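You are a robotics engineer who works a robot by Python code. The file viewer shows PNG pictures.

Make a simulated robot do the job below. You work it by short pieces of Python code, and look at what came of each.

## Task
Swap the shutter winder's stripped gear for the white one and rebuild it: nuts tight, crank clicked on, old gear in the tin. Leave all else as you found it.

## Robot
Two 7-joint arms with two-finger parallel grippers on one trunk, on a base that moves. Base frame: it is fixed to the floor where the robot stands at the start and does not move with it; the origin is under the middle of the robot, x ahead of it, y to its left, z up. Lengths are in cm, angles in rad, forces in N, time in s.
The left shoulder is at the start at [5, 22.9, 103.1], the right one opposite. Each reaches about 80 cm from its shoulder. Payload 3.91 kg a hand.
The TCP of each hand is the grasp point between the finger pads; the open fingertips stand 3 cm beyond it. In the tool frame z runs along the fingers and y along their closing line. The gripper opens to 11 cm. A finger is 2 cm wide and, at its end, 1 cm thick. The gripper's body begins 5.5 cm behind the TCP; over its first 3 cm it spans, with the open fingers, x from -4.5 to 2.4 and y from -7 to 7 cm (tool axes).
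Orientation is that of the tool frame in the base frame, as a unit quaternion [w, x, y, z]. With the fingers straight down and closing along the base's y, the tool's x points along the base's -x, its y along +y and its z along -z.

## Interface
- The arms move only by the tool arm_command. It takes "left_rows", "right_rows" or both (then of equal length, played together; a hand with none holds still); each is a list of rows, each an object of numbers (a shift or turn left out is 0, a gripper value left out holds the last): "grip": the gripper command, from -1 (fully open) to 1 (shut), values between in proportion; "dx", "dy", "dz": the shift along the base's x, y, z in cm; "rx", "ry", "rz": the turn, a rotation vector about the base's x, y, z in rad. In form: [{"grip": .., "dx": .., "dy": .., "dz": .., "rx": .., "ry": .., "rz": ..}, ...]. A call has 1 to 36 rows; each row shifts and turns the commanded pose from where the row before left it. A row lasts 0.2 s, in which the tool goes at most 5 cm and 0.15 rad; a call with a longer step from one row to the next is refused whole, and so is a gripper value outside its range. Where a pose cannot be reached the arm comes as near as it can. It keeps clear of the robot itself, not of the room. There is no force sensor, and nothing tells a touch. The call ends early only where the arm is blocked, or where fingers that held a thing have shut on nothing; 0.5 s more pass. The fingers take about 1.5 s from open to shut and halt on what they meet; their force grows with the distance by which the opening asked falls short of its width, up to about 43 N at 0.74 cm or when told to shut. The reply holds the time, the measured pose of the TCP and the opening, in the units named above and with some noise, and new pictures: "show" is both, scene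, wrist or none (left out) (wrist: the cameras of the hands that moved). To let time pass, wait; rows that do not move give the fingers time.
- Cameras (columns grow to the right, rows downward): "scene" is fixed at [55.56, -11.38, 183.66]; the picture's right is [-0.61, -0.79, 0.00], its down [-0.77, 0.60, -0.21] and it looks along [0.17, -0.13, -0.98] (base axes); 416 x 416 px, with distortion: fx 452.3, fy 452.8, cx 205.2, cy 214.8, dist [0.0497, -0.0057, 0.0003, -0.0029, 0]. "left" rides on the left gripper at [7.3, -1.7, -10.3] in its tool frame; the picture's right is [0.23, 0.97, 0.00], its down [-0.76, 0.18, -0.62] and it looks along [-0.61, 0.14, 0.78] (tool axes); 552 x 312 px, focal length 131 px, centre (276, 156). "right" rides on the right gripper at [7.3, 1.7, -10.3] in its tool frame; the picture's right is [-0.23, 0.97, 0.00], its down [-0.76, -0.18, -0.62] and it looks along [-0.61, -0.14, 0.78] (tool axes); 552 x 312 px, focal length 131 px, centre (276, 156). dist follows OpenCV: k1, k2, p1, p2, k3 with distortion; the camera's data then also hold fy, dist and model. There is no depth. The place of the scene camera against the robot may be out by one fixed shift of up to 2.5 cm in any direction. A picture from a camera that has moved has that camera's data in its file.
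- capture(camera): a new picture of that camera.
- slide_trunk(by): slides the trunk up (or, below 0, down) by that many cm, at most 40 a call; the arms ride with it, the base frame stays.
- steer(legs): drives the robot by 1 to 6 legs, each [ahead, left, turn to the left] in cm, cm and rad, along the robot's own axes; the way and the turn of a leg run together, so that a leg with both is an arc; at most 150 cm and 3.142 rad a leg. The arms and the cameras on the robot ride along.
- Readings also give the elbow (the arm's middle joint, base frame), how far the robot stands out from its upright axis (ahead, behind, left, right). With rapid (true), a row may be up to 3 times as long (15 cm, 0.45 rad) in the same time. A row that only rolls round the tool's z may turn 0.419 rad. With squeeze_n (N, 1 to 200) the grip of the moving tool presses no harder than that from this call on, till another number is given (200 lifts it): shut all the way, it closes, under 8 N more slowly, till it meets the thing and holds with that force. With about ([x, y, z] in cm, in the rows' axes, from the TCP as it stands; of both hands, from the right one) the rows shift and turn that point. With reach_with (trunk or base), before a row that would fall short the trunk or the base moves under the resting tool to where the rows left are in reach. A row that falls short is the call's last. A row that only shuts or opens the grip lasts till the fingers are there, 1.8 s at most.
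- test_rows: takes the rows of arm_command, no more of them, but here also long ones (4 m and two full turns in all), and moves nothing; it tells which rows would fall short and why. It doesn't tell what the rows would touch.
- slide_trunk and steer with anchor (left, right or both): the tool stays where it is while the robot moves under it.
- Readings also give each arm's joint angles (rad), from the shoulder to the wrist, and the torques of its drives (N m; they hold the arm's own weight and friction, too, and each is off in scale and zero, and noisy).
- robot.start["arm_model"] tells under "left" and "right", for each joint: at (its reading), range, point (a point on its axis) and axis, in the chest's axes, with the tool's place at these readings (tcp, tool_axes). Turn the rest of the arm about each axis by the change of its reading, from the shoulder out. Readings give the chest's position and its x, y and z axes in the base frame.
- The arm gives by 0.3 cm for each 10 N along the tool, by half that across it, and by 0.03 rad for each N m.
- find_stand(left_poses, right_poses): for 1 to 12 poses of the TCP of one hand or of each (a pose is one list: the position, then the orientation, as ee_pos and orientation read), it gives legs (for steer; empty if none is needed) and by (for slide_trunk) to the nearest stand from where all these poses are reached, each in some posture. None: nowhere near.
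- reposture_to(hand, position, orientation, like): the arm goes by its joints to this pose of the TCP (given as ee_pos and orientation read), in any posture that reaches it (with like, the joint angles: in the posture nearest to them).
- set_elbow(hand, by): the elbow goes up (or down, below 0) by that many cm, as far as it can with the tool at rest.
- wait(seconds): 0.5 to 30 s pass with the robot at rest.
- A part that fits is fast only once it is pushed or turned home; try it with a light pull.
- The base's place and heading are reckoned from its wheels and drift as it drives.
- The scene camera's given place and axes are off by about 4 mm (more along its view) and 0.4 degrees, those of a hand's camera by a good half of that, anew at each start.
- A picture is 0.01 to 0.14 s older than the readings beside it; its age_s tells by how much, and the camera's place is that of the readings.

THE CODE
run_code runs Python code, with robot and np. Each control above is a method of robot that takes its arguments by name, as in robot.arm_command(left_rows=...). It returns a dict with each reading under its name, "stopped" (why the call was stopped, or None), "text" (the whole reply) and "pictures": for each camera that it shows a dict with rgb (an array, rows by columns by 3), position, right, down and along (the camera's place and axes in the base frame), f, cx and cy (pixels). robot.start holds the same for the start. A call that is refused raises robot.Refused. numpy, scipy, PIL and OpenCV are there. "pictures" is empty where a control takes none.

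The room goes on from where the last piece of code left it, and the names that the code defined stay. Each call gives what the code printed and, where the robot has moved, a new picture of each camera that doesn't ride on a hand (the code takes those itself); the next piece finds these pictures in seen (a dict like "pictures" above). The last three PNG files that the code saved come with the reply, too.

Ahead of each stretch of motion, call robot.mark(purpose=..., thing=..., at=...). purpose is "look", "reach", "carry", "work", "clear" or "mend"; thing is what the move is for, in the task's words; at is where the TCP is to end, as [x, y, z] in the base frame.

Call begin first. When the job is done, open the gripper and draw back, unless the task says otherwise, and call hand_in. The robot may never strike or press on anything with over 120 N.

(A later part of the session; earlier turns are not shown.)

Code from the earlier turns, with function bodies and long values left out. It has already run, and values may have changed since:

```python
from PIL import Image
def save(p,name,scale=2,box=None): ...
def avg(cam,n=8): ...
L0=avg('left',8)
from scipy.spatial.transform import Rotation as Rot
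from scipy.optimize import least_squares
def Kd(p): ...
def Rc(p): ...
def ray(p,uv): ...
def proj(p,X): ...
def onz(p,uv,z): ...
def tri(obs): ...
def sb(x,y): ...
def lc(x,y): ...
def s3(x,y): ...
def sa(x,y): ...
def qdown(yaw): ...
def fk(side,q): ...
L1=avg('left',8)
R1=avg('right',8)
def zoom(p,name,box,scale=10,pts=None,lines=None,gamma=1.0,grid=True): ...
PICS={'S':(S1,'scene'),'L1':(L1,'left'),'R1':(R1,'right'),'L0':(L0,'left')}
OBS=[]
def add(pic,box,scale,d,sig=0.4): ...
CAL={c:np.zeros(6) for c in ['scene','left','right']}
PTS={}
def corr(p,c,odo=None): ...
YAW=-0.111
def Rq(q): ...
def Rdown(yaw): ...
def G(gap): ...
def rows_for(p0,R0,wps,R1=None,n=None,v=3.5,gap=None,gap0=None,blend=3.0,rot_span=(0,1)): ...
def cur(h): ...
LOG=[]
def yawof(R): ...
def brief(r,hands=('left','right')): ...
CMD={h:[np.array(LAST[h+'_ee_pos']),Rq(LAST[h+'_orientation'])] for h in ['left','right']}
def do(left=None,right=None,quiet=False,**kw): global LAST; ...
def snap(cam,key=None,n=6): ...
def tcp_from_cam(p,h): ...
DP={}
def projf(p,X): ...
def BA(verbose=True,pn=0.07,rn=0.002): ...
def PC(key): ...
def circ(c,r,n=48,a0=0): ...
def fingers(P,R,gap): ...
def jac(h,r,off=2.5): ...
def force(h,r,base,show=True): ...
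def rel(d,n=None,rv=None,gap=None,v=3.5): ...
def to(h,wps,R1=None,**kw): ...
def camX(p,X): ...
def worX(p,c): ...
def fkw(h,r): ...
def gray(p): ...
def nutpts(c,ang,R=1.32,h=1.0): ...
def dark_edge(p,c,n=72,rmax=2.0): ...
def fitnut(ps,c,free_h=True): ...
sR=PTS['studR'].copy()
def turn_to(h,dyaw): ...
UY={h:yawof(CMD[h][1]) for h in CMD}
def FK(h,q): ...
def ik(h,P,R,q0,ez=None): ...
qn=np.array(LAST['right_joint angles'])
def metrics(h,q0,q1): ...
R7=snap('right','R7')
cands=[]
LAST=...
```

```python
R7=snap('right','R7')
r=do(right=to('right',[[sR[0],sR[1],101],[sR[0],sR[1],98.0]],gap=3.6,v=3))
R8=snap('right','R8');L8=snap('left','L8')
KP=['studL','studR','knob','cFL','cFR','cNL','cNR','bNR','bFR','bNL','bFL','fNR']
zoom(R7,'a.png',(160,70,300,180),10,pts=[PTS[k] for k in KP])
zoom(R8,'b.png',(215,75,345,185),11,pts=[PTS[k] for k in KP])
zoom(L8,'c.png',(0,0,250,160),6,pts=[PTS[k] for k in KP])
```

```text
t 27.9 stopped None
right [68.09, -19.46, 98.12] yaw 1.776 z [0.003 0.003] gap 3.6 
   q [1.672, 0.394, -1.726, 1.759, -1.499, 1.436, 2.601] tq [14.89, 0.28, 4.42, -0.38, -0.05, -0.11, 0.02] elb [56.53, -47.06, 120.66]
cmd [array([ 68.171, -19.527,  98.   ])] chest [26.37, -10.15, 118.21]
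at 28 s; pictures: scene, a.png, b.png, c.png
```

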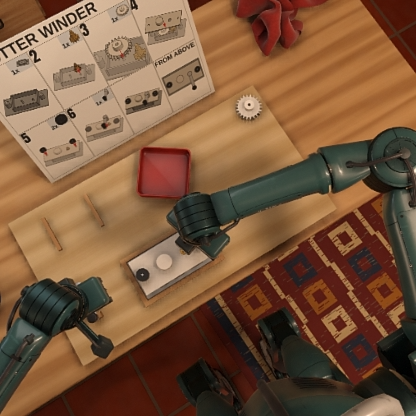

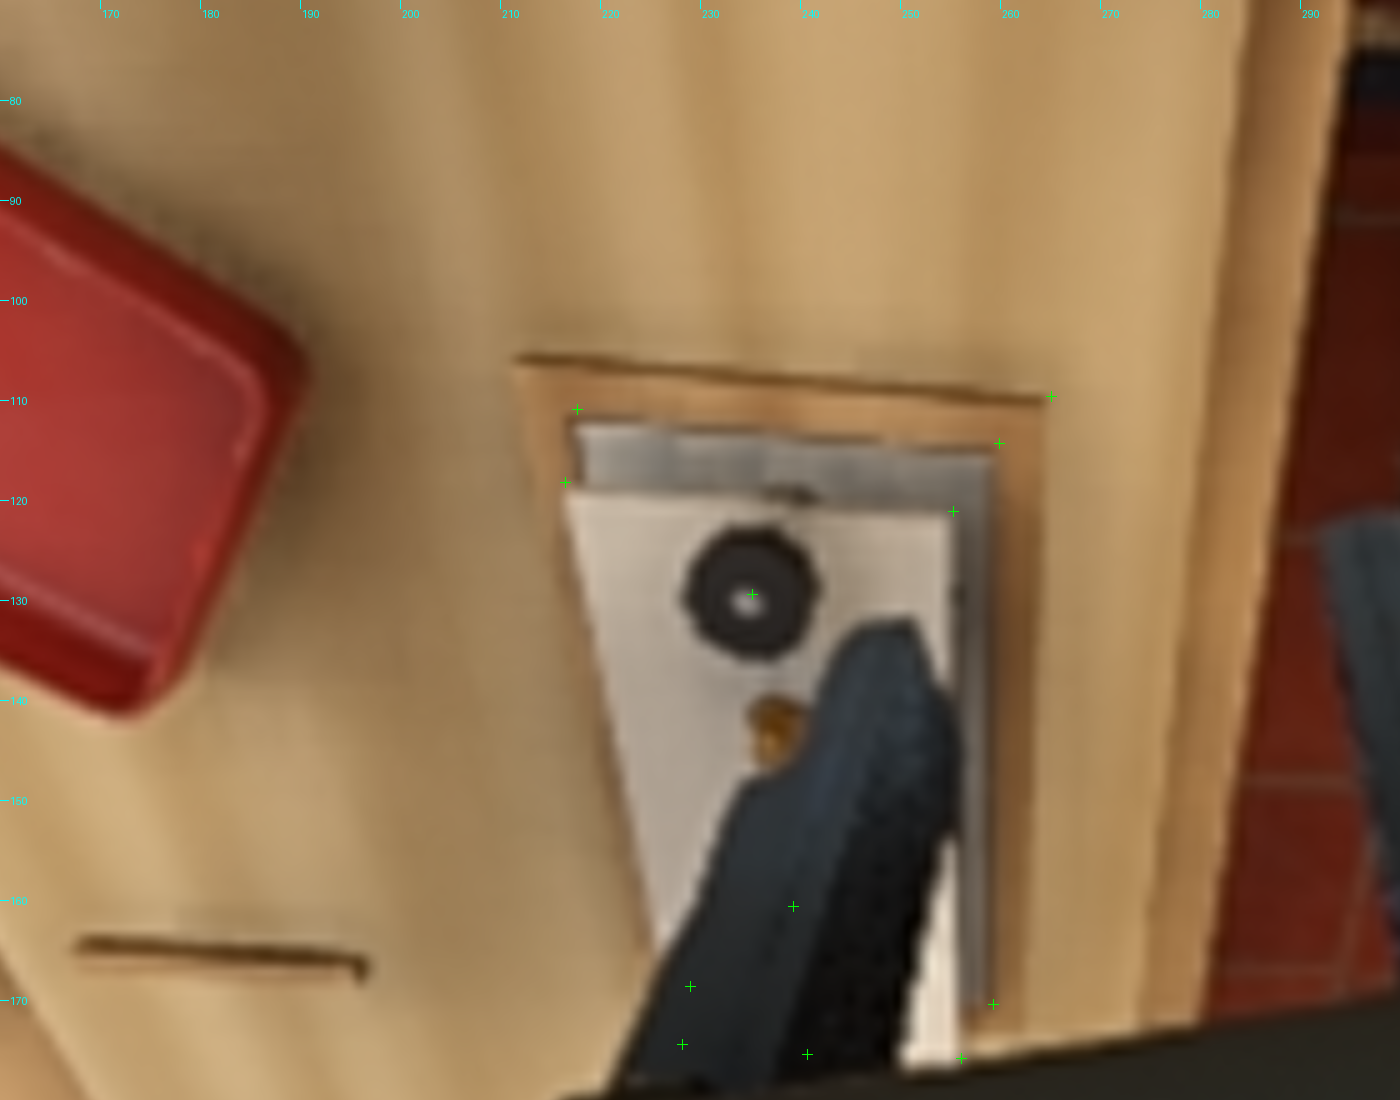

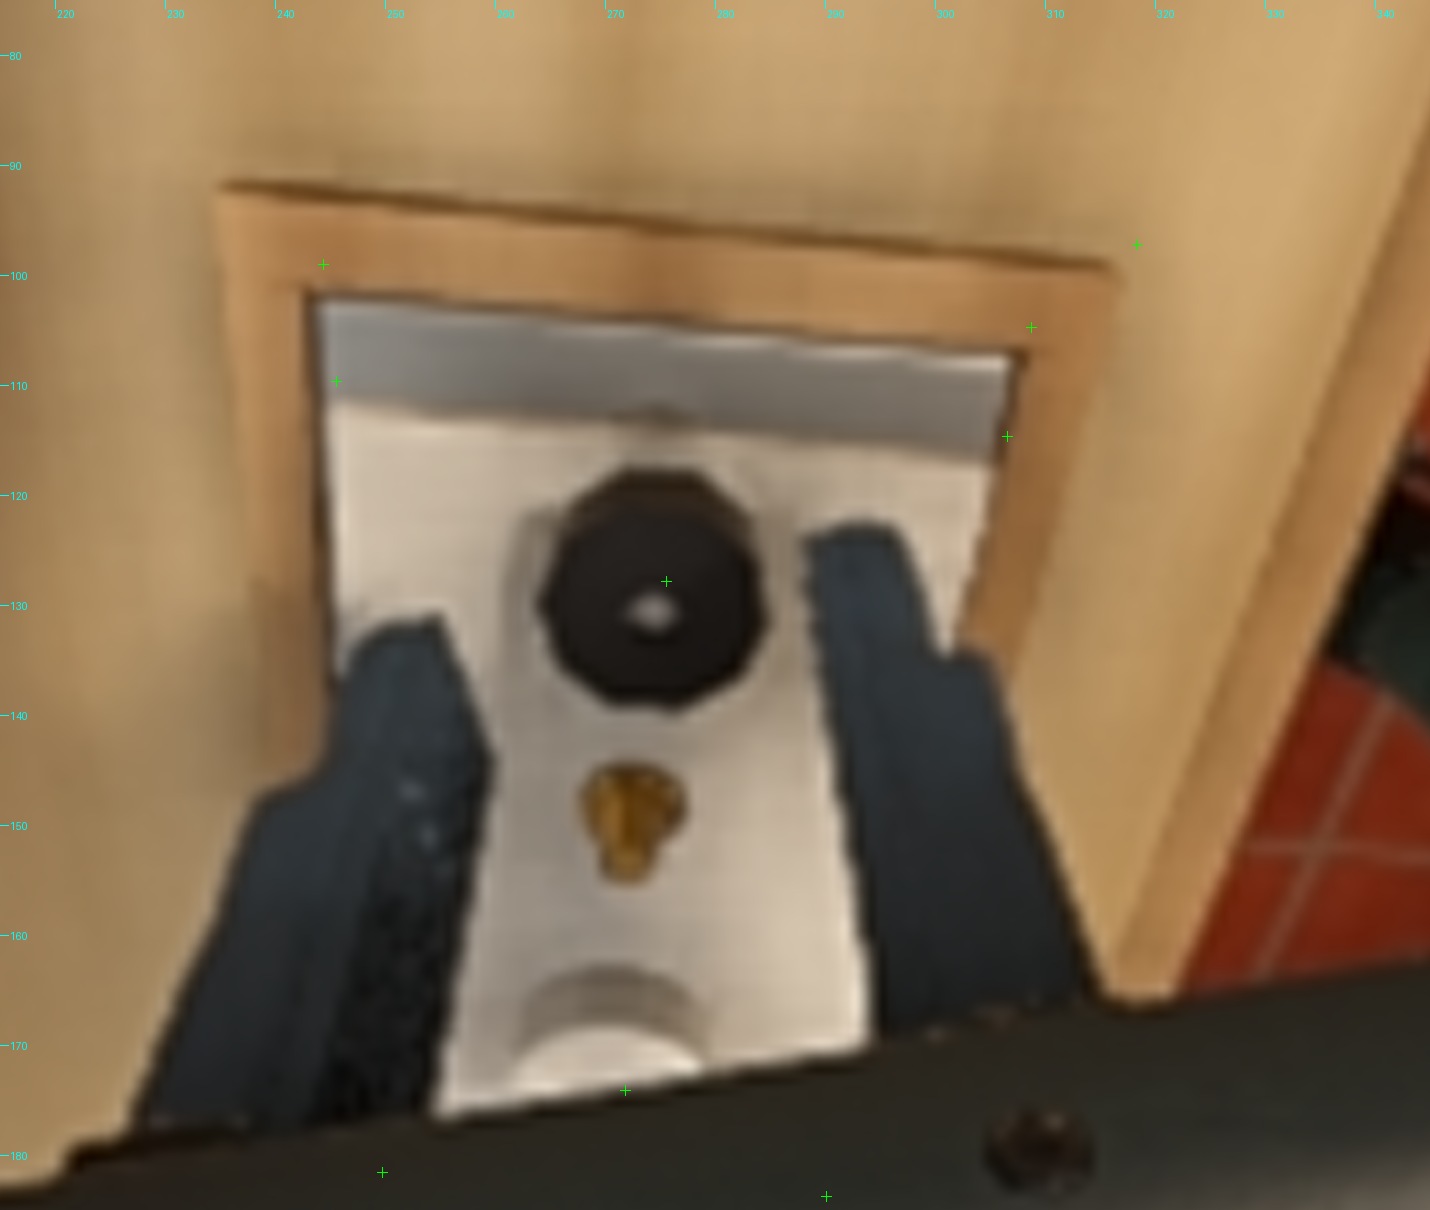

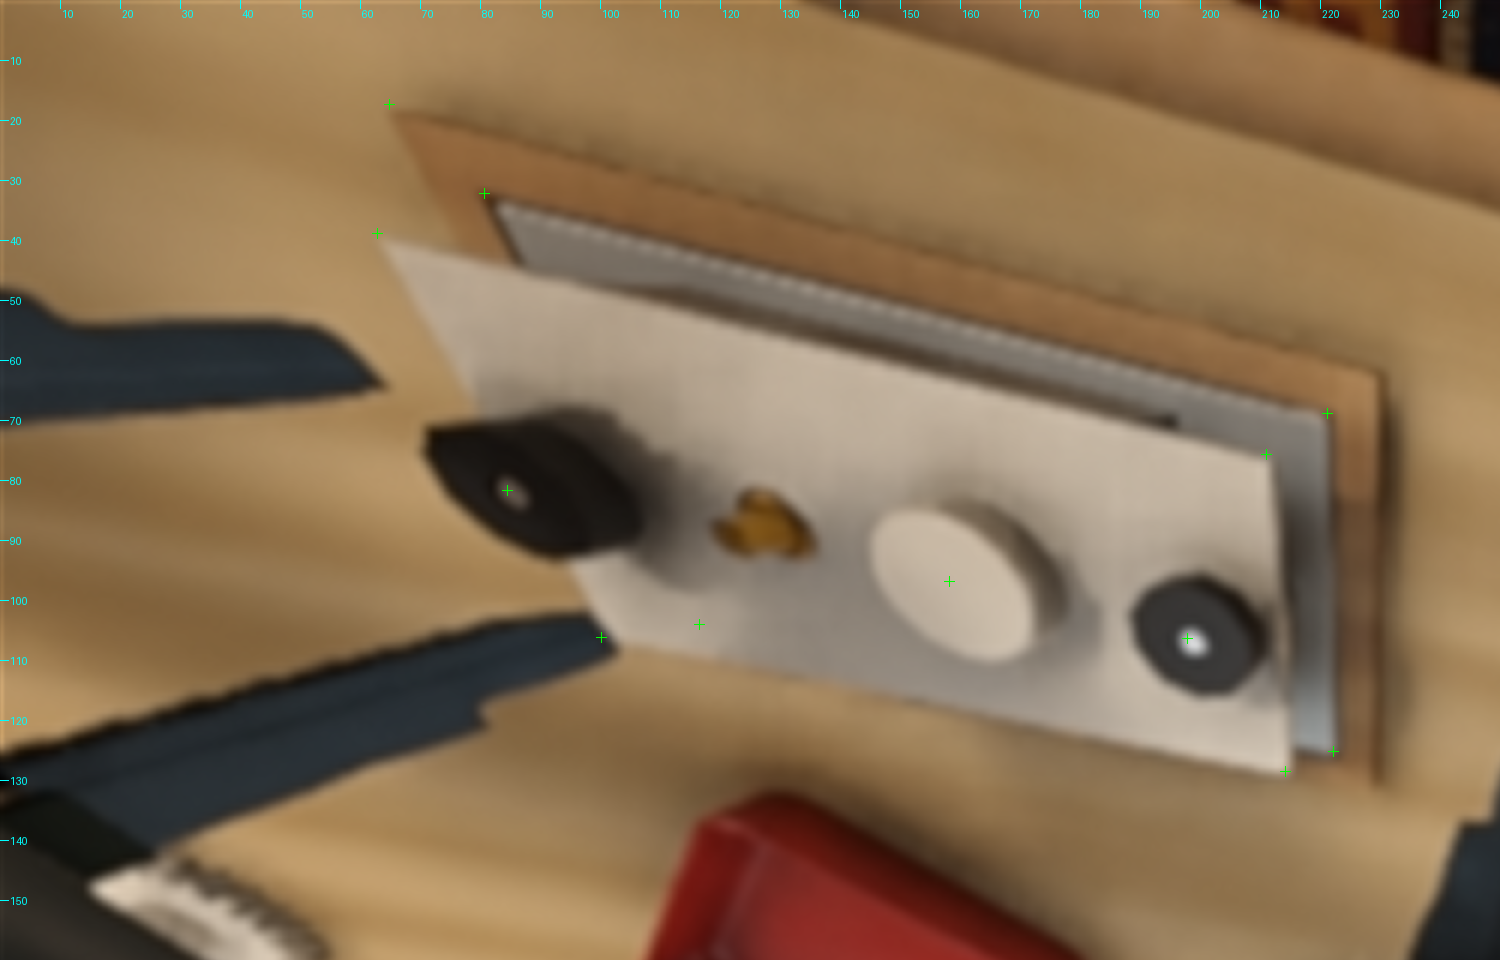

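```python
add('R7',(160,70),10,dict(studR=(747,602),cFR=(562,493),cNR=(950,517),bFR=(574,421),bNR=(996,453),fNR=(1046,406),bNL=(987,1010)))
add('R8',(215,75),11,dict(studR=(652,610),cFR=(325,406),cNR=(994,466),bFR=(315,297),bNR=(1015,353),fNR=(1119,275)))
add('L8',(0,0),6,dict(studR=(514,494),studL=(1193,642),cNR=(378,239),cNL=(1269,461),cFL=(1288,776),knob=(951,584),bNR=(490,201),bNL=(1330,416),bFL=(1335,755),fNR=(388,110),fNL=(1379,372)))
ims=[zoom(R1,None,(205,125,245,165),14),zoom(R1,None,(310,105,350,145),14),zoom(L1,None,(200,105,240,145),14),zoom(L0,None,(310,130,350,170),14)]
def tile(ims,name,nc=2):
    w=max(i.width for i in ims);h=max(i.height for i in ims);o=Image.new('RGB',(w*nc,h*((len(ims)+nc-1)//nc)))
    for j,i in enumerate(ims): o.paste(i,(w*(j%nc),h*(j//nc)))
    o.save(name)
tile(ims,'a.png')
zoom(L8,'b.png',(235,115,315,185),16)
```

```text
at 28 s; pictures: a.png, b.png
```

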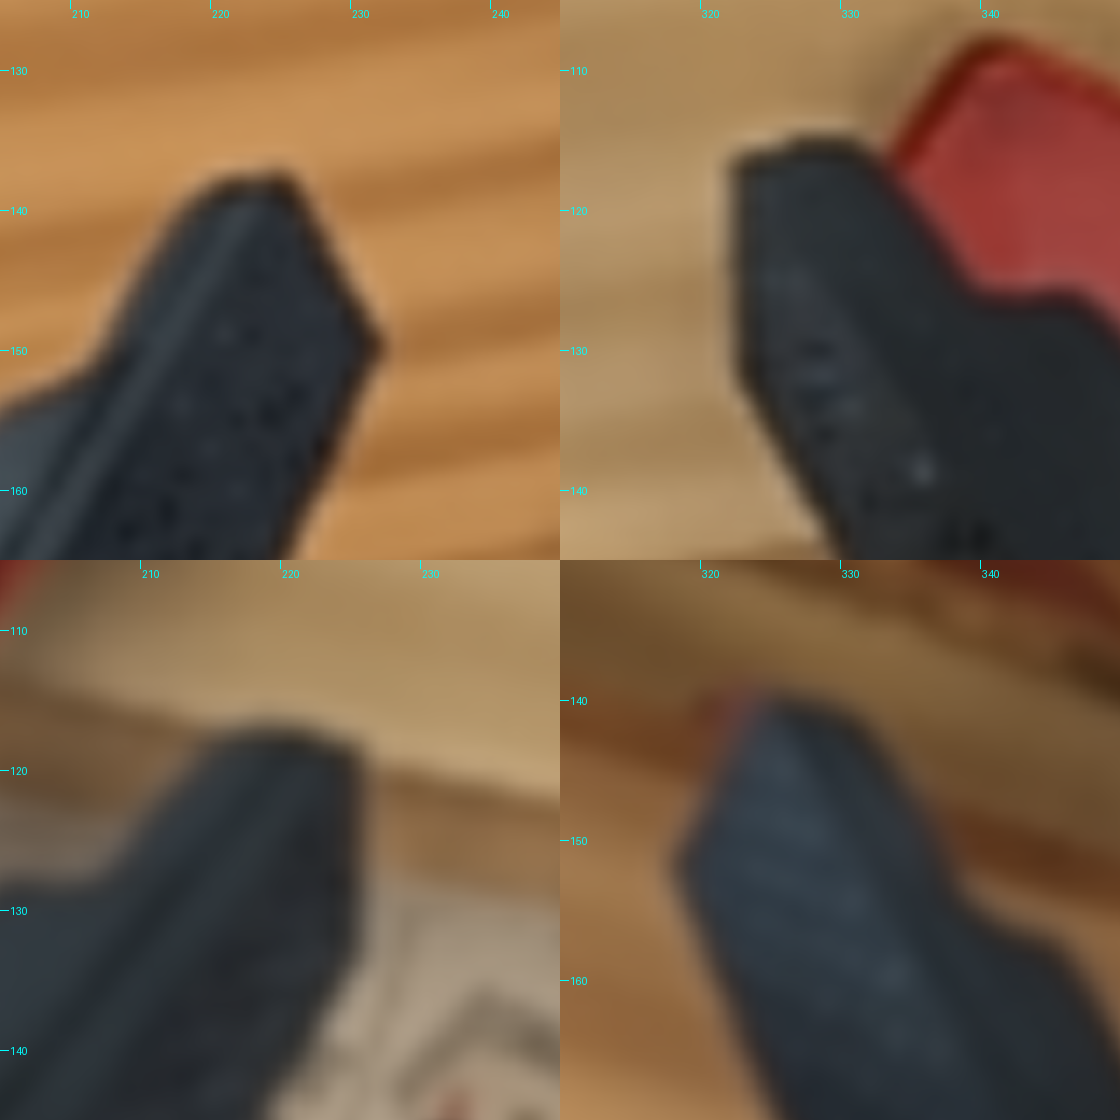

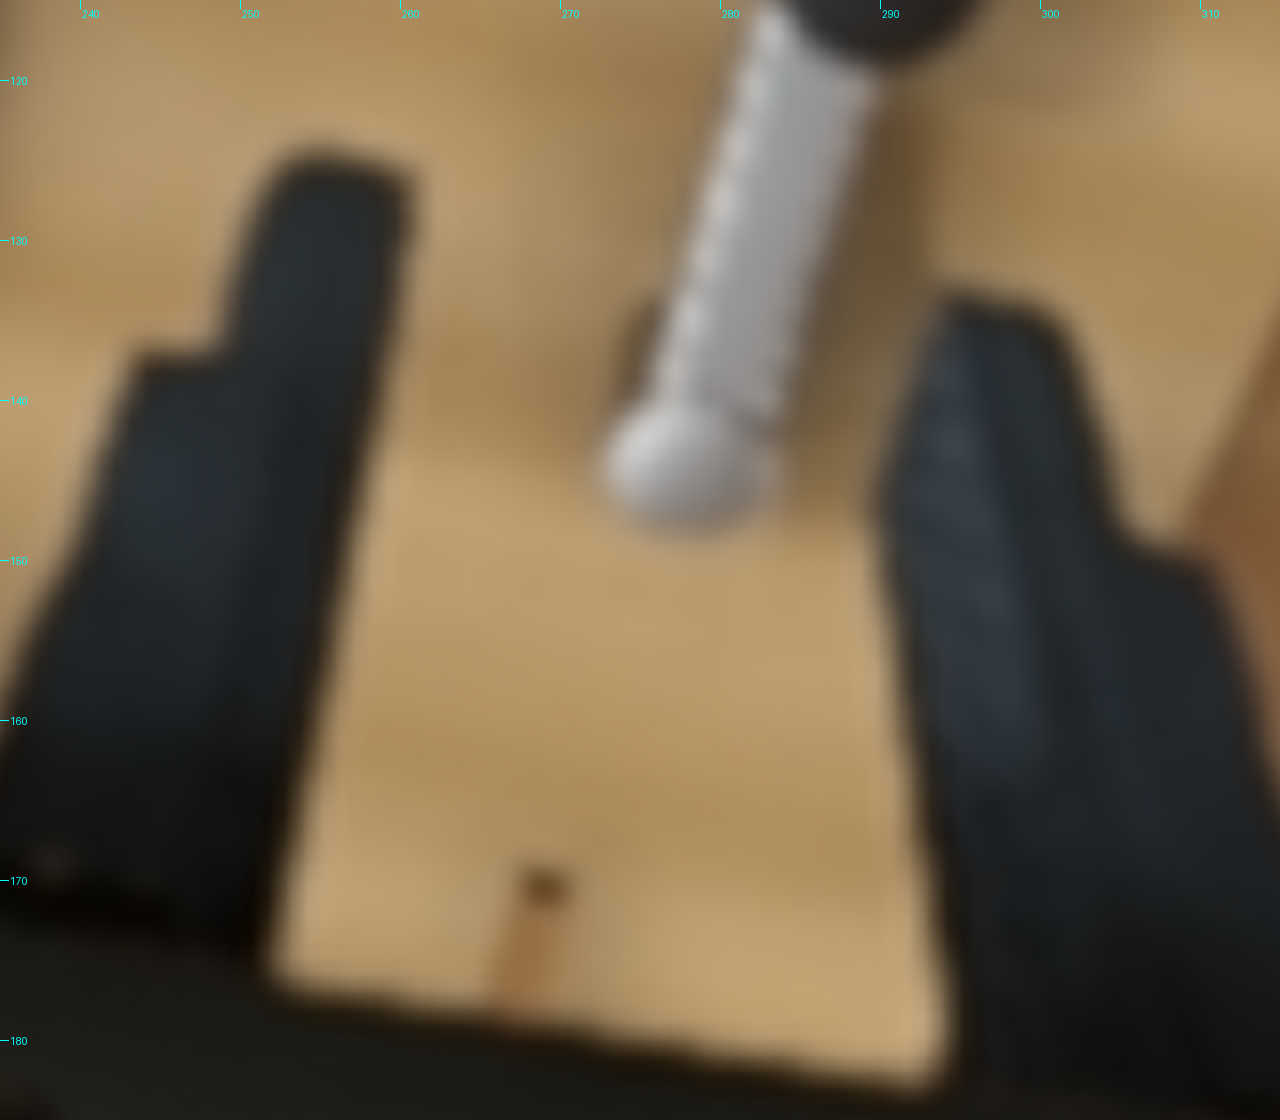

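```python
def nomcam(h):
    s=1 if h=='left' else -1
    return dict(position=np.array([7.3,-1.7*s,-10.3]),right=np.array([.2275*s,.9738,0]),down=np.array([-.7609,.1778*s,-.624]),along=np.array([-.6077,.142*s,.7814]),f=131.4,cx=276.,cy=156.)
FO=[]
def addf(h,gap,box,sc,d,off=(0,0)):
    for (sx,sy),(x,y) in d.items(): FO.append((h,gap,sx,sy,np.array([box[0]+(x-off[0])/sc,box[1]+(y-off[1])/sc])))
addf('right',4.51,(220,70),11,{(1,-1):(347,677),(-1,-1):(403,828),(1,1):(789,582)})
addf('right',3.6,(215,75),11,{(1,-1):(441,612),(-1,-1):(496,760),(1,1):(802,538)})
addf('right',10.98,(205,125),14,{(1,-1):(292,165),(-1,-1):(389,347)})
addf('right',10.98,(310,105),14,{(1,1):(726,157),(-1,1):(734,385)},(560,0))
addf('left',10.97,(200,105),14,{(1,-1):(366,744),(-1,-1):(360,965)},(0,560))
addf('left',10.97,(310,130),14,{(1,1):(760,684),(-1,1):(665,862)},(560,560))
addf('left',3.55,(235,115),16,{(1,-1):(421,170),(1,1):(940,288),(-1,1):(868,500)})
def BA(verbose=True,pn=0.1,rn=0.002):
    global FG
    names=sorted({o[1] for o in OBS if sum(1 for k in OBS if k[1]==o[1])>1})
    ob=[o for o in OBS if o[1] in names]
    keys=[k for k in PICS if any(o[0]==k for o in ob)]
    X0=[tri([(PICS[o[0]][0],o[2]) for o in ob if o[1]==n])[0] for n in names]
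    cams=['scene','left','right']
    sg=np.r_[[.007]*3,[1.5]*3,[.005]*3,[.2]*3,[.005]*3,[.2]*3,.5,.5,.01,np.tile([rn]*3+[pn]*3,len(keys)),.1,.06,.06];N=len(sg)
    g={k:[o for o in ob if o[0]==k] for k in keys};ob=sum(g.values(),[])
    gi={k:([names.index(o[1]) for o in v],np.array([o[2] for o in v]),np.array([o[3] for o in v])[:,None]) for k,v in g.items()}
    def res(x):
        X=x[N:].reshape(-1,3);out=[]
        for j,k in enumerate(keys):
            p,c=PICS[k];i=cams.index(c)
            P=corr(p,x[6*i:6*i+6]+x[21+6*j:27+6*j],x[18:21] if k=='L0' else None)
            out.append(((projf(P,X[gi[k][0]])-gi[k][1])/gi[k][2]).ravel())
        a,b,c=x[N-3:N]+[.95,0,3];Hc={'left':corr(nomcam('left'),x[6:12]),'right':corr(nomcam('right'),x[12:18])}
        for h,gap,sx,sy,uv in FO: out.append((projf(Hc[h],[sx*a,sy*(gap/2+b),c])[0]-uv)/.3)
        return np.r_[np.concatenate(out),x[:N]/sg]
    s=least_squares(res,np.r_[np.zeros(N),np.ravel(X0)],loss='soft_l1',f_scale=1.5,x_scale=np.r_[sg,np.ones(3*len(names))*.2])
    C=np.sqrt(np.diag(np.linalg.inv(s.jac.T@s.jac)))
    for i,c in enumerate(cams): CAL[c]=s.x[6*i:6*i+6];print(c,CAL[c][:3]*1000,CAL[c][3:],'+-',C[6*i+3:6*i+6])
    for j,k in enumerate(keys): DP[k]=s.x[21+6*j:27+6*j]
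    print({k:np.round(DP[k][3:],2).tolist() for k in keys[-6:]})
    FG=s.x[N-3:N]+[.95,0,3];print('finger',FG)
    for i,n in enumerate(names):
        PTS[n]=s.x[N+3*i:N+3+3*i]
        if verbose: print(n,PTS[n],C[N+3*i:N+3+3*i])
    r=s.fun[:-N].reshape(-1,2)
    print('rms',np.sqrt((r**2).mean()),'fing',np.sqrt((r[len(ob):]**2).mean()),[(o[0],o[1],np.round(e*o[3],1)) for o,e in zip(ob,r) if np.abs(e).max()>2])
BA()
def HC(h): return corr(nomcam(h),CAL[h])
def tool_of(p,h):
    H=HC(h);R=Rc(p).T@Rc(H);return p['position']-R@H['position'],Rot.from_matrix(R)
for k in ['L3','L6','L8','R7','R8']:
    P,R=tool_of(PC(k),PICS[k][1]);print(k,P,R.as_matrix()[:,2],yawof(R))
P,R=tool_of(PC('R8'),'right');print('nut in tool',R.inv().apply(PTS['studR']-P))
P,R=tool_of(PC('L3'),'left');print('hub in tool',R.inv().apply(PTS['hub']-P))
```

```text
scene [ 6.212  0.391 -0.182] [ 0.008 -1.245 -0.431] +- [0.424 0.479 0.256]
left [-1.454 -2.853  1.846] [-0.034 -0.192  0.014] +- [0.04  0.058 0.077]
right [-0.745  0.452  1.77 ] [ 0.337  0.059 -0.252] +- [0.039 0.054 0.082]
{'L5': [0.05, 0.05, 0.09], 'R5': [-0.07, 0.04, 0.0], 'L6': [-0.08, 0.11, 0.01], 'R7': [0.02, 0.03, 0.03], 'R8': [0.04, -0.07, -0.0], 'L8': [-0.03, -0.03, -0.03]}
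finger [0.953 0.078 3.008]
B1 [96.11  10.12  89.283] [0.255 0.217 0.459]
B3 [ 56.111 -47.428  88.72 ] [0.117 0.346 0.787]
B4 [62.864 13.744 89.166] [0.106 0.181 0.229]
bFL [74.081 -4.89  89.926] [0.085 0.092 0.189]
bFR [ 72.312 -21.697  89.859] [0.067 0.059 0.136]
bNL [65.335 -3.876 89.826] [0.057 0.063 0.111]
bNR [ 63.488 -20.737  89.707] [0.052 0.049 0.112]
blk [68.864  6.223 91.027] [0.071 0.09  0.138]
cFL [73.451 -5.248 92.561] [0.058 0.051 0.102]
cFR [ 71.743 -21.232  92.526] [0.058 0.047 0.11 ]
cNL [65.919 -4.397 92.444] [0.057 0.058 0.11 ]
cNR [ 64.194 -20.364  92.35 ] [0.049 0.047 0.104]
ck [ 61.186 -14.847  97.163] [0.052 0.054 0.121]
fFL [75.485 -3.857 88.86 ] [0.095 0.078 0.443]
fFLt [75.234 -3.849 89.944] [0.189 0.193 0.404]
fNL [64.333 -2.665 89.7  ] [0.059 0.065 0.124]
fNR [ 62.29  -21.685  89.69 ] [0.052 0.05  0.113]
gear [ 85.737 -46.831  90.984] [0.144 0.18  0.249]
hub [ 68.241 -15.652  95.392] [0.076 0.06  0.179]
knob [ 68.923 -11.204  93.804] [0.052 0.05  0.098]
peg [75.734  5.438 90.122] [0.079 0.08  0.137]
r1n [84.706  4.422 89.756] [0.118 0.09  0.178]
r2n [83.679 -5.359 89.644] [0.089 0.066 0.133]
shL [98.322 -2.104 88.518] [0.201 0.145 0.269]
shR [ 93.785 -43.53   88.531] [0.22  0.238 0.4  ]
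studL [69.548 -6.238 93.907] [0.052 0.05  0.097]
studR [ 68.128 -19.368  93.815] [0.05  0.046 0.1  ]
rms 0.5671247590017826 fing 0.6824444190785519 [('S', 'cNL', array([-0.8, -0.2]))]
L3 [ 68.432 -15.688  97.098] [ 0.001  0.001 -1.   ] -0.11534886616402314
L6 [75.931  5.328 94.417] [ 0.001  0.004 -1.   ] -0.11707428512605288
L8 [ 70.016   4.436 101.858] [ 0.002 -0.003 -1.   ] -0.1173936382558052
R7 [ 60.11  -23.944 106.936] [ 0.001  0.003 -1.   ] 1.776523389447221
R8 [ 68.235 -19.427  97.99 ] [ 0.001  0.002 -1.   ] 1.777147515826941
nut in tool [-0.074  0.098  4.175]
hub in tool [0.195 0.012 1.706]
at 28 s; pictures: none, as the robot has not moved
```

```python
x,e=fitnut([PC('R8')],PTS['studR']+[0,0,.08]);print(x,e)
nR=PTS['studR']+0.5*np.r_[x[3:5],0]
P,R=tool_of(PC('R8'),'right');d=nR-(P+R.apply([0,0,2.5]));d[2]=95.85-P[2];print(d)
r0=do(right=rel([[d[0],d[1],-0.6],d],n=4))
Ra=snap('right')
r1=do(right=[{'grip':1.0}]);force('right',r1,r0)
NUTR=[CMD['right'][0].copy(),UY['right']]
R9=snap('right','R9');L9=snap('left')
tile([zoom(Ra,None,(225,85,335,185),6),zoom(R9,None,(225,85,335,185),6)],'a.png')
zoom(L9,'b.png',(0,0,250,160),6)
```

```text
[ 0.541  1.289  1.214 -0.015  0.062] 0.32341791072356463
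[-0.117  0.085 -2.14 ]
t 29.0 stopped None
right [68.17, -19.43, 95.91] yaw 1.776 z [0.003 0.003] gap 3.6 
   q [1.635, 0.393, -1.752, 1.759, -1.541, 1.403, 2.608] tq [14.38, 0.21, 4.22, -0.36, -0.01, -0.05, -0.04] elb [56.71, -46.83, 119.54]
cmd [array([ 68.054, -19.442,  95.86 ])] chest [26.38, -10.15, 118.21]
t 30.0 stopped None
right [68.17, -19.44, 95.91] yaw 1.776 z [0.003 0.003] gap 2.56 
   q [1.635, 0.393, -1.752, 1.759, -1.541, 1.403, 2.608] tq [14.61, -0.63, 4.29, 0.2, 0.02, 0.0, 0.02] elb [56.71, -46.83, 119.54]
cmd [array([ 68.054, -19.442,  95.86 ])] chest [26.38, -10.15, 118.21]
  force by hand (x,y,z,Tz): [-0.67  0.26  0.47  0.02]
at 30 s; pictures: scene, a.png, b.png
```

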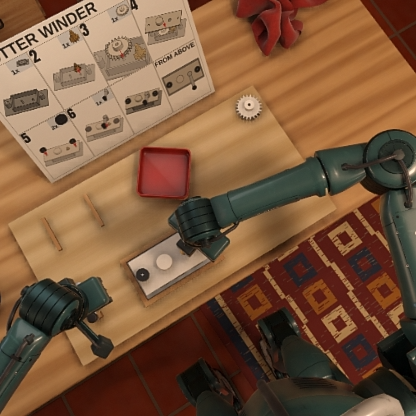

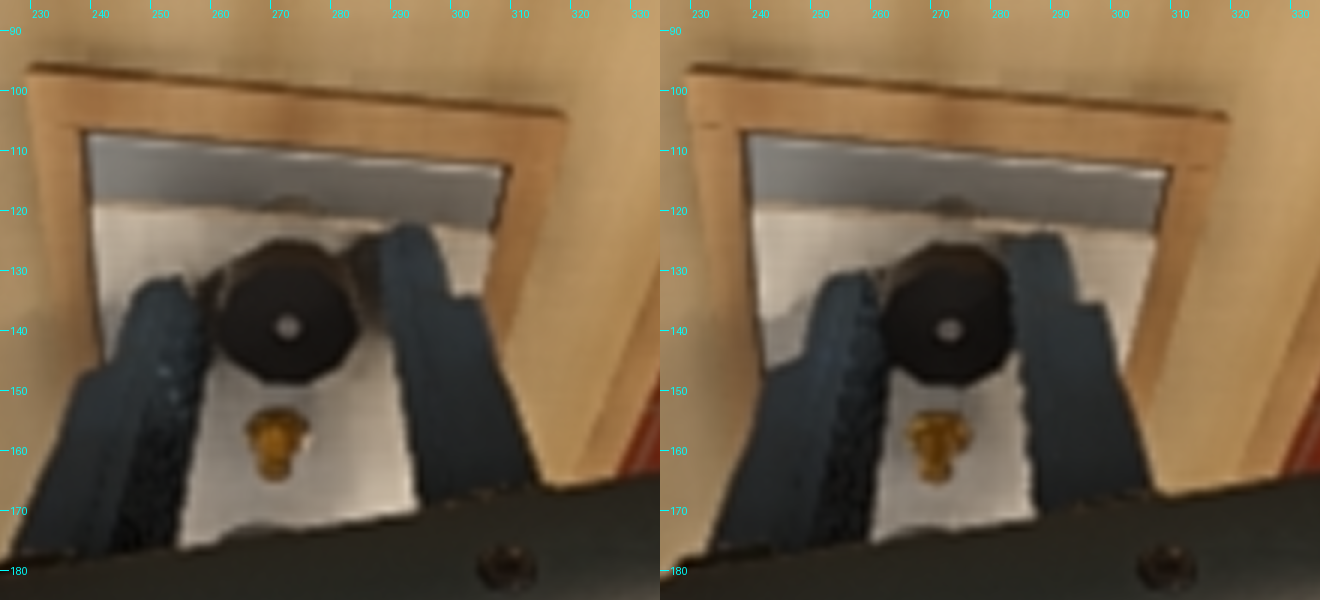

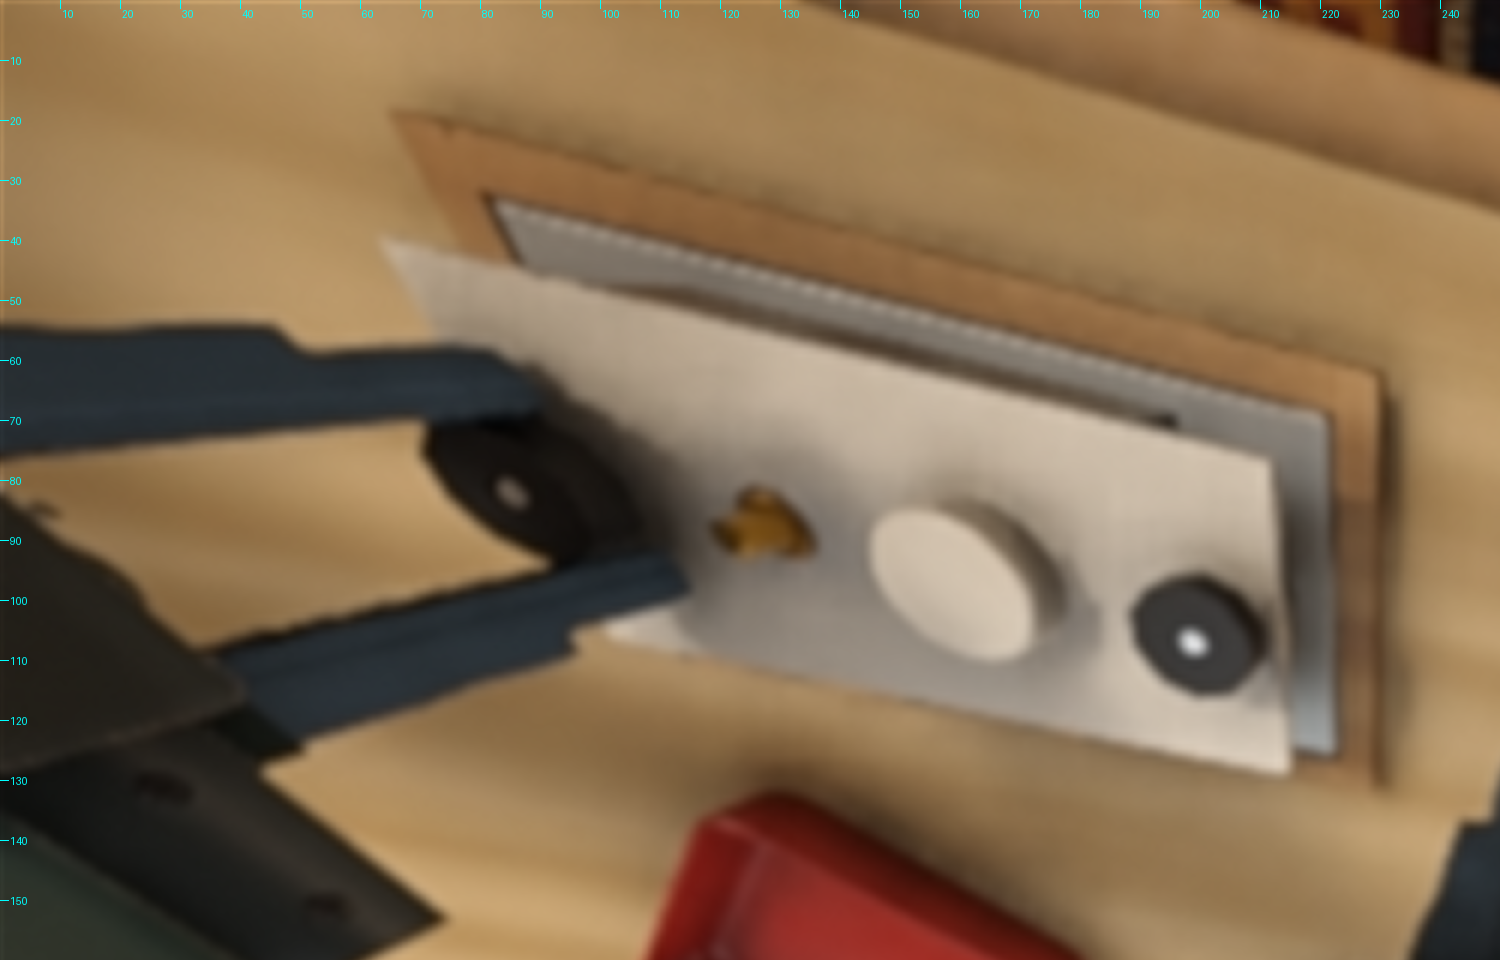

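```python
def roll(h,ang,step=0.38,dz=0,first=None,**kw):
    s=np.sign(ang);rest=abs(ang);L=[]
    for f in (first or []):
        f=min(f,rest)
        if f>1e-6: L.append(f);rest-=f
    if rest>1e-6:
        n=int(np.ceil(rest/step));L+=[rest/n]*n
    rows=[dict(rz=float(s*a),**({'dz':float(dz*a/abs(ang))} if dz else {})) for a in L]
    UY[h]+=ang
    return rows
robot.mark(purpose='work',thing='right nut',at=[68.1,-19.4,96.2])
BR=[r0,r1]
r=do(right=roll('right',2*np.pi/5,first=[.08,.12,.2]));force('right',r,BR)
a=snap('right');b=snap('left')
zoom(a,'a.png',(215,75,355,185),9)
zoom(b,'b.png',(0,0,250,160),6)
```

```text
t 31.7 stopped None
right [68.21, -19.39, 95.93] yaw 3.038 z [-0.002  0.   ] gap 2.56 
   q [1.618, 0.393, -1.738, 1.754, -1.552, 1.414, 1.346] tq [13.87, 0.2, 4.13, 0.21, 0.33, 0.72, -0.07] elb [56.53, -46.79, 119.39]
cmd [array([ 68.054, -19.442,  95.86 ])] chest [26.36, -10.17, 118.46]
  force by hand (x,y,z,Tz): [-2.5  -2.53  1.58  0.05]
at 32 s; pictures: scene, a.png, b.png
```

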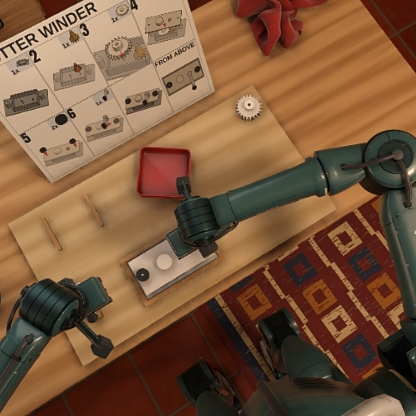

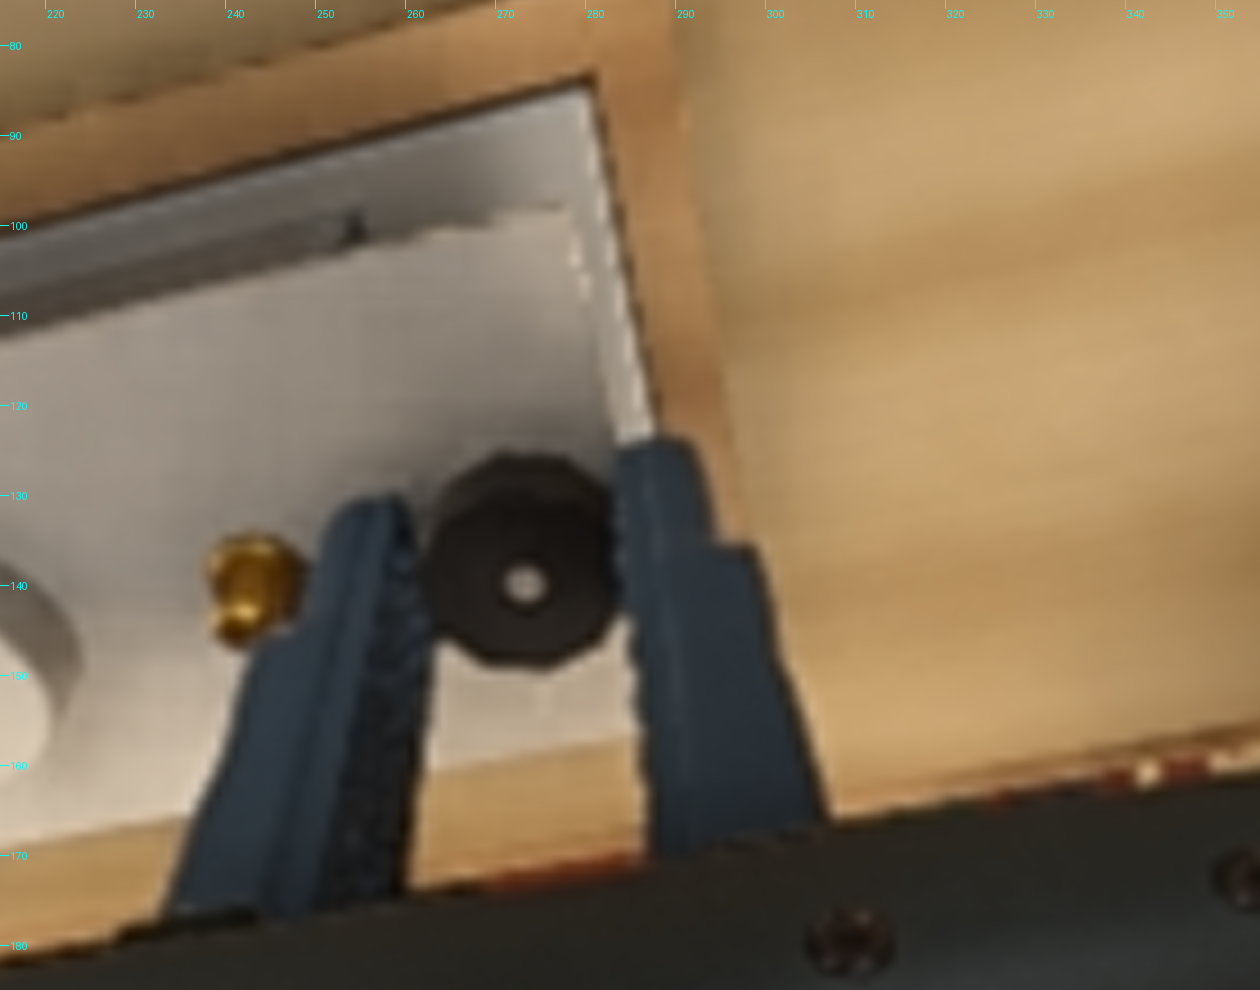

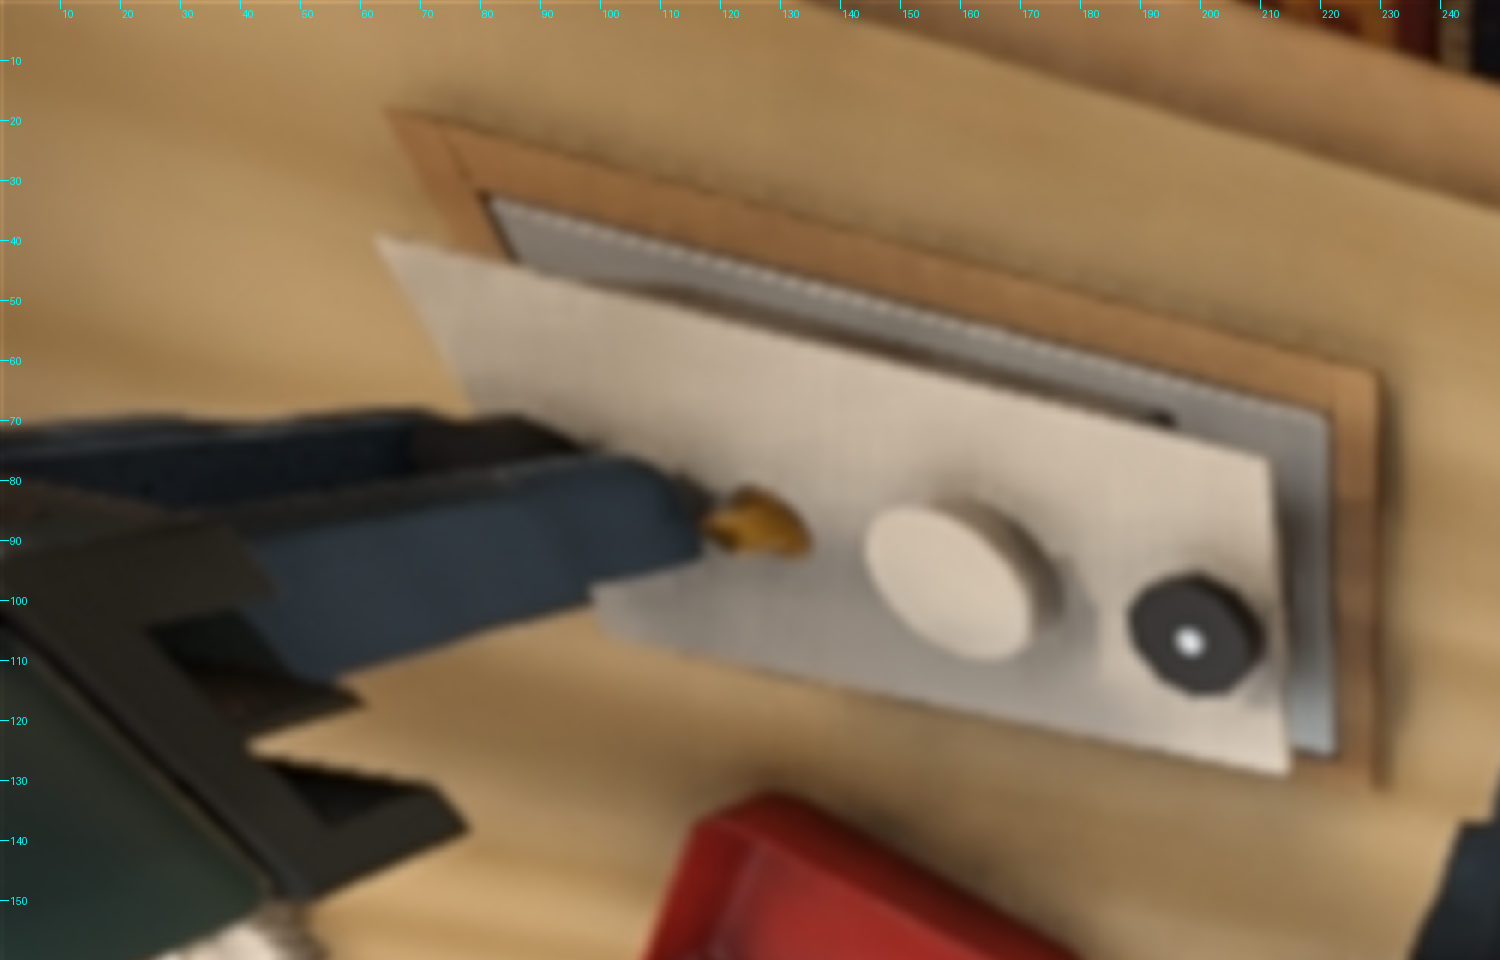

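```python
def inhand(h,p):
    q=HC(h);q['rgb']=p['rgb'];return q
ims=[zoom(R9,None,(245,110,305,160),10)]
r=do(right=[dict(dx=.04,dy=.04,dz=.03,rz=.14)]+roll('right',2.0));UY['right']+=.14;F=force('right',r,BR)
ims.append(zoom(snap('right'),None,(245,110,305,160),10))
if np.abs(F[:3]).max()<15:
    r=do(right=[dict(dx=float(-.012*F[0]),dy=float(-.012*F[1]),dz=float(np.clip(.04-.03*(F[2]-1),0,.3)),rz=.14)]+roll('right',1.88));UY['right']+=.14;F=force('right',r,BR)
    a=snap('right');ims.append(zoom(a,None,(245,110,305,160),10))
tile(ims,'a.png');zoom(snap('left'),'b.png',(0,0,250,160),6)
```

```text
t 33.4 stopped None
right [68.07, -19.33, 95.77] yaw -1.110 z [-0.002 -0.003] gap 2.56 
   q [1.616, 0.389, -1.726, 1.756, -1.553, 1.429, -0.785] tq [14.58, 1.56, 4.5, -0.99, -0.39, 0.2, -0.08] elb [56.79, -46.8, 118.99]
cmd [array([ 68.094, -19.402,  95.89 ])] chest [26.4, -10.23, 118.14]
  force by hand (x,y,z,Tz): [ 1.69 -1.9   0.78  0.  ]
t 35.2 stopped None
right [68.06, -19.48, 95.94] yaw 0.907 z [0.002 0.001] gap 2.56 
   q [1.597, 0.396, -1.71, 1.761, -1.574, 1.44, -2.801] tq [14.43, -0.42, 4.4, 0.21, 0.12, -0.07, -0.07] elb [56.57, -46.94, 118.96]
cmd [array([ 68.074, -19.379,  95.937])] chest [26.2, -10.27, 118.38]
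  force by hand (x,y,z,Tz): [-0.51  0.37  0.32  0.06]
at 35 s; pictures: scene, a.png, b.png
```

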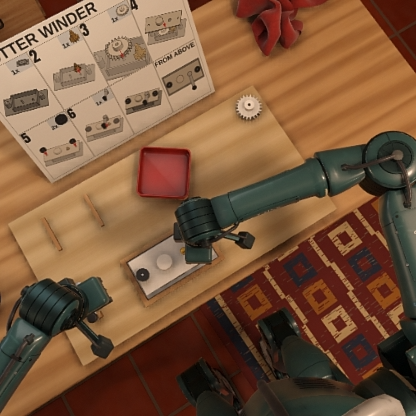

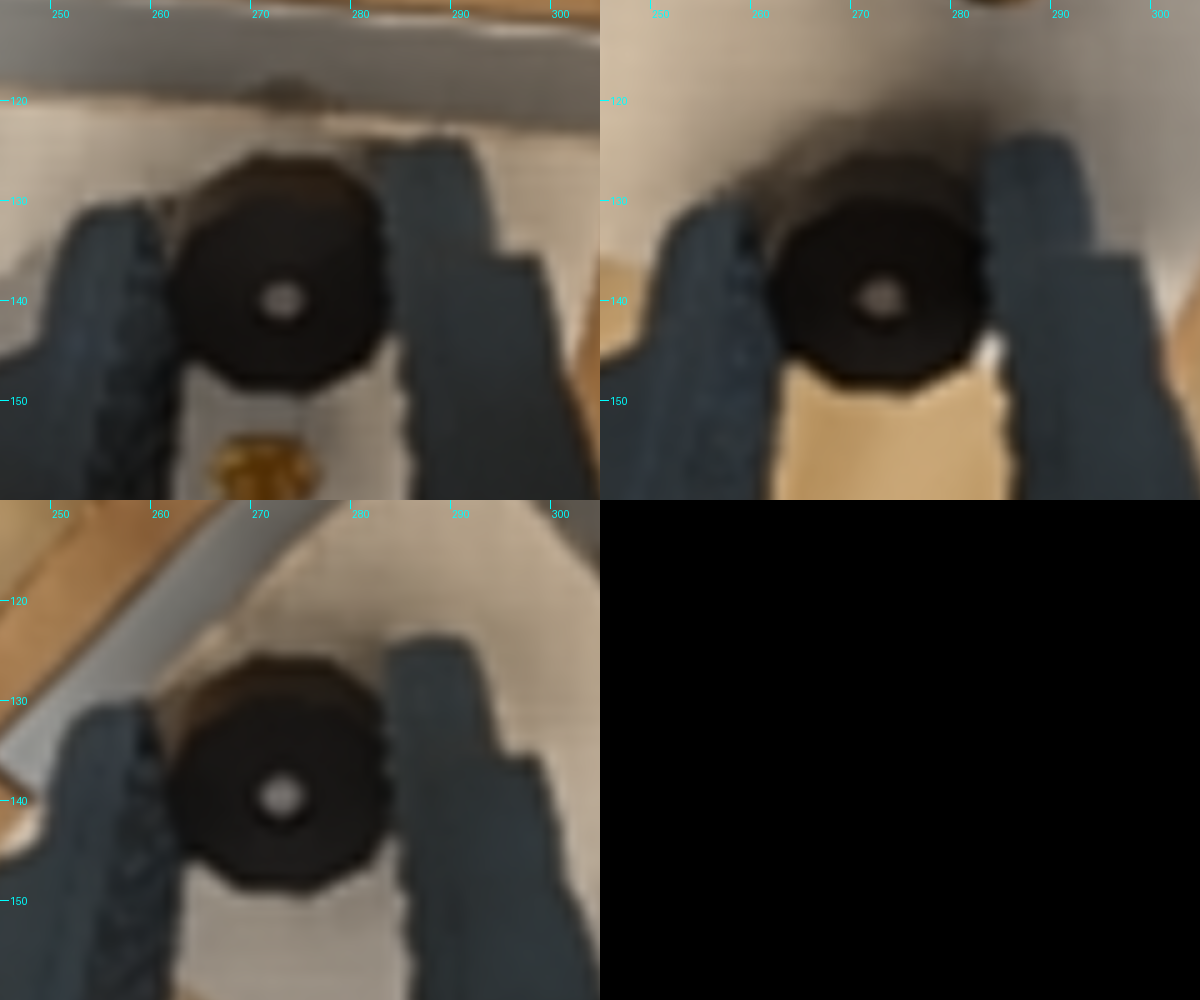

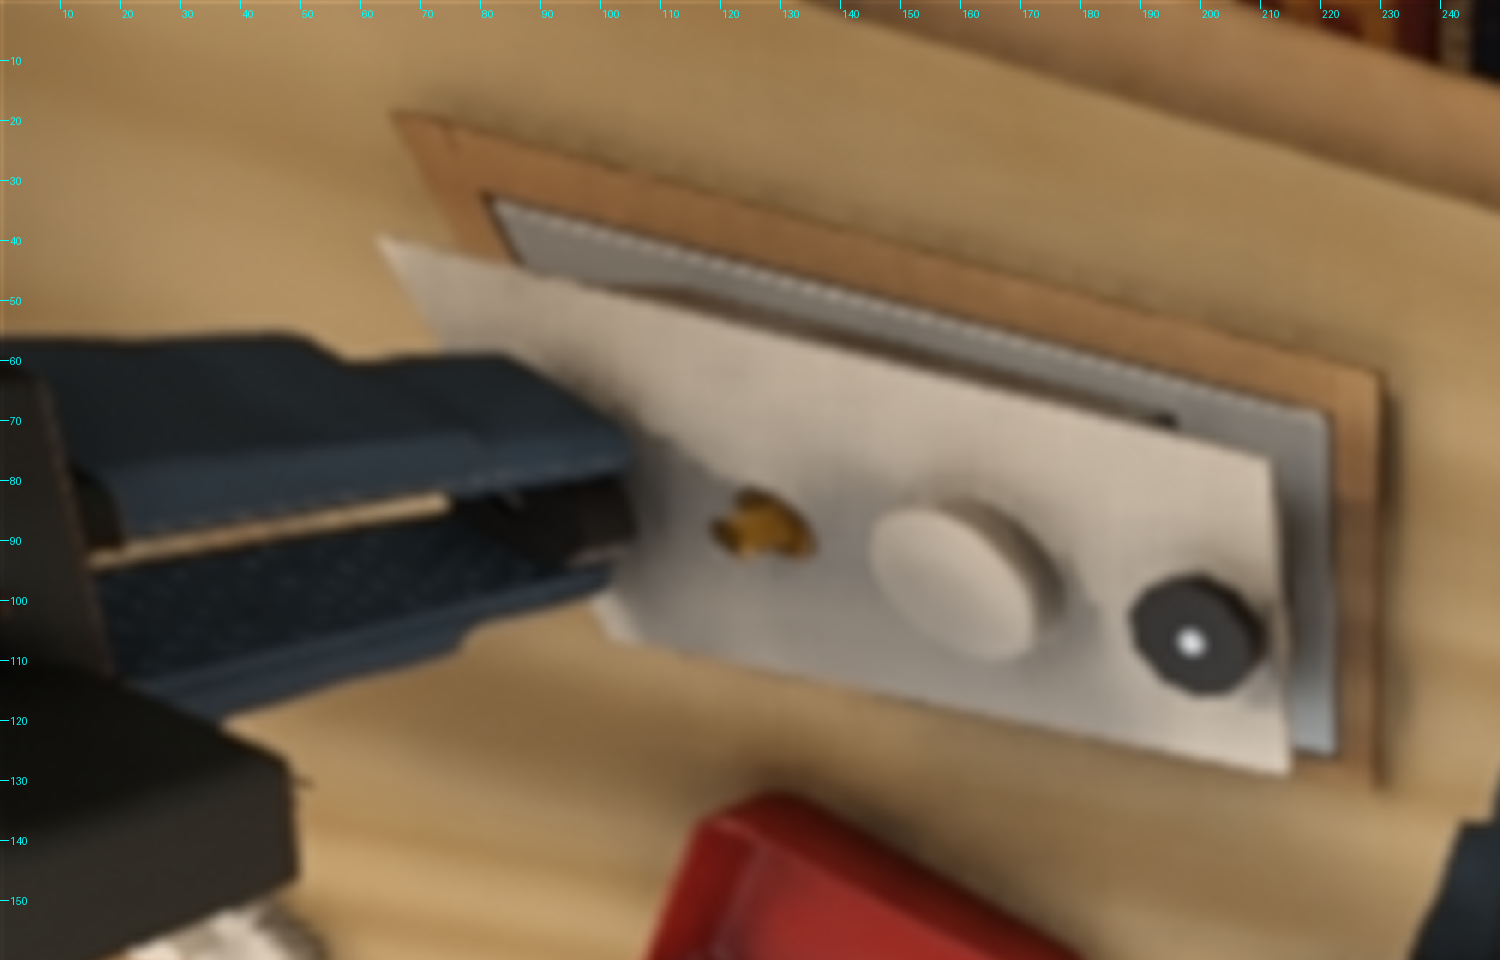

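```python
b0=snap('left');rp=r
r=do(right=[dict(dz=.1),dict(dz=.1)]);F=force('right',r,BR+[rp])
a2=snap('right');b1=snap('left')
tile([zoom(a,None,(235,100,315,170),8),zoom(a2,None,(235,100,315,170),8),zoom(b0,None,(55,20,135,100),8),zoom(b1,None,(55,20,135,100),8)],'a.png')
```

```text
t 35.8 stopped None
right [68.06, -19.48, 95.94] yaw 0.907 z [ 0.003 -0.001] gap 2.56 
   q [1.597, 0.396, -1.71, 1.761, -1.574, 1.44, -2.801] tq [16.77, -1.49, 5.7, -0.57, -0.13, -0.51, 0.03] elb [56.57, -46.94, 118.96]
cmd [array([ 68.074, -19.379,  96.137])] chest [26.21, -10.27, 118.37]
  force by hand (x,y,z,Tz): [ 1.68  1.92  3.28 -0.05]
at 36 s; pictures: scene, a.png
```

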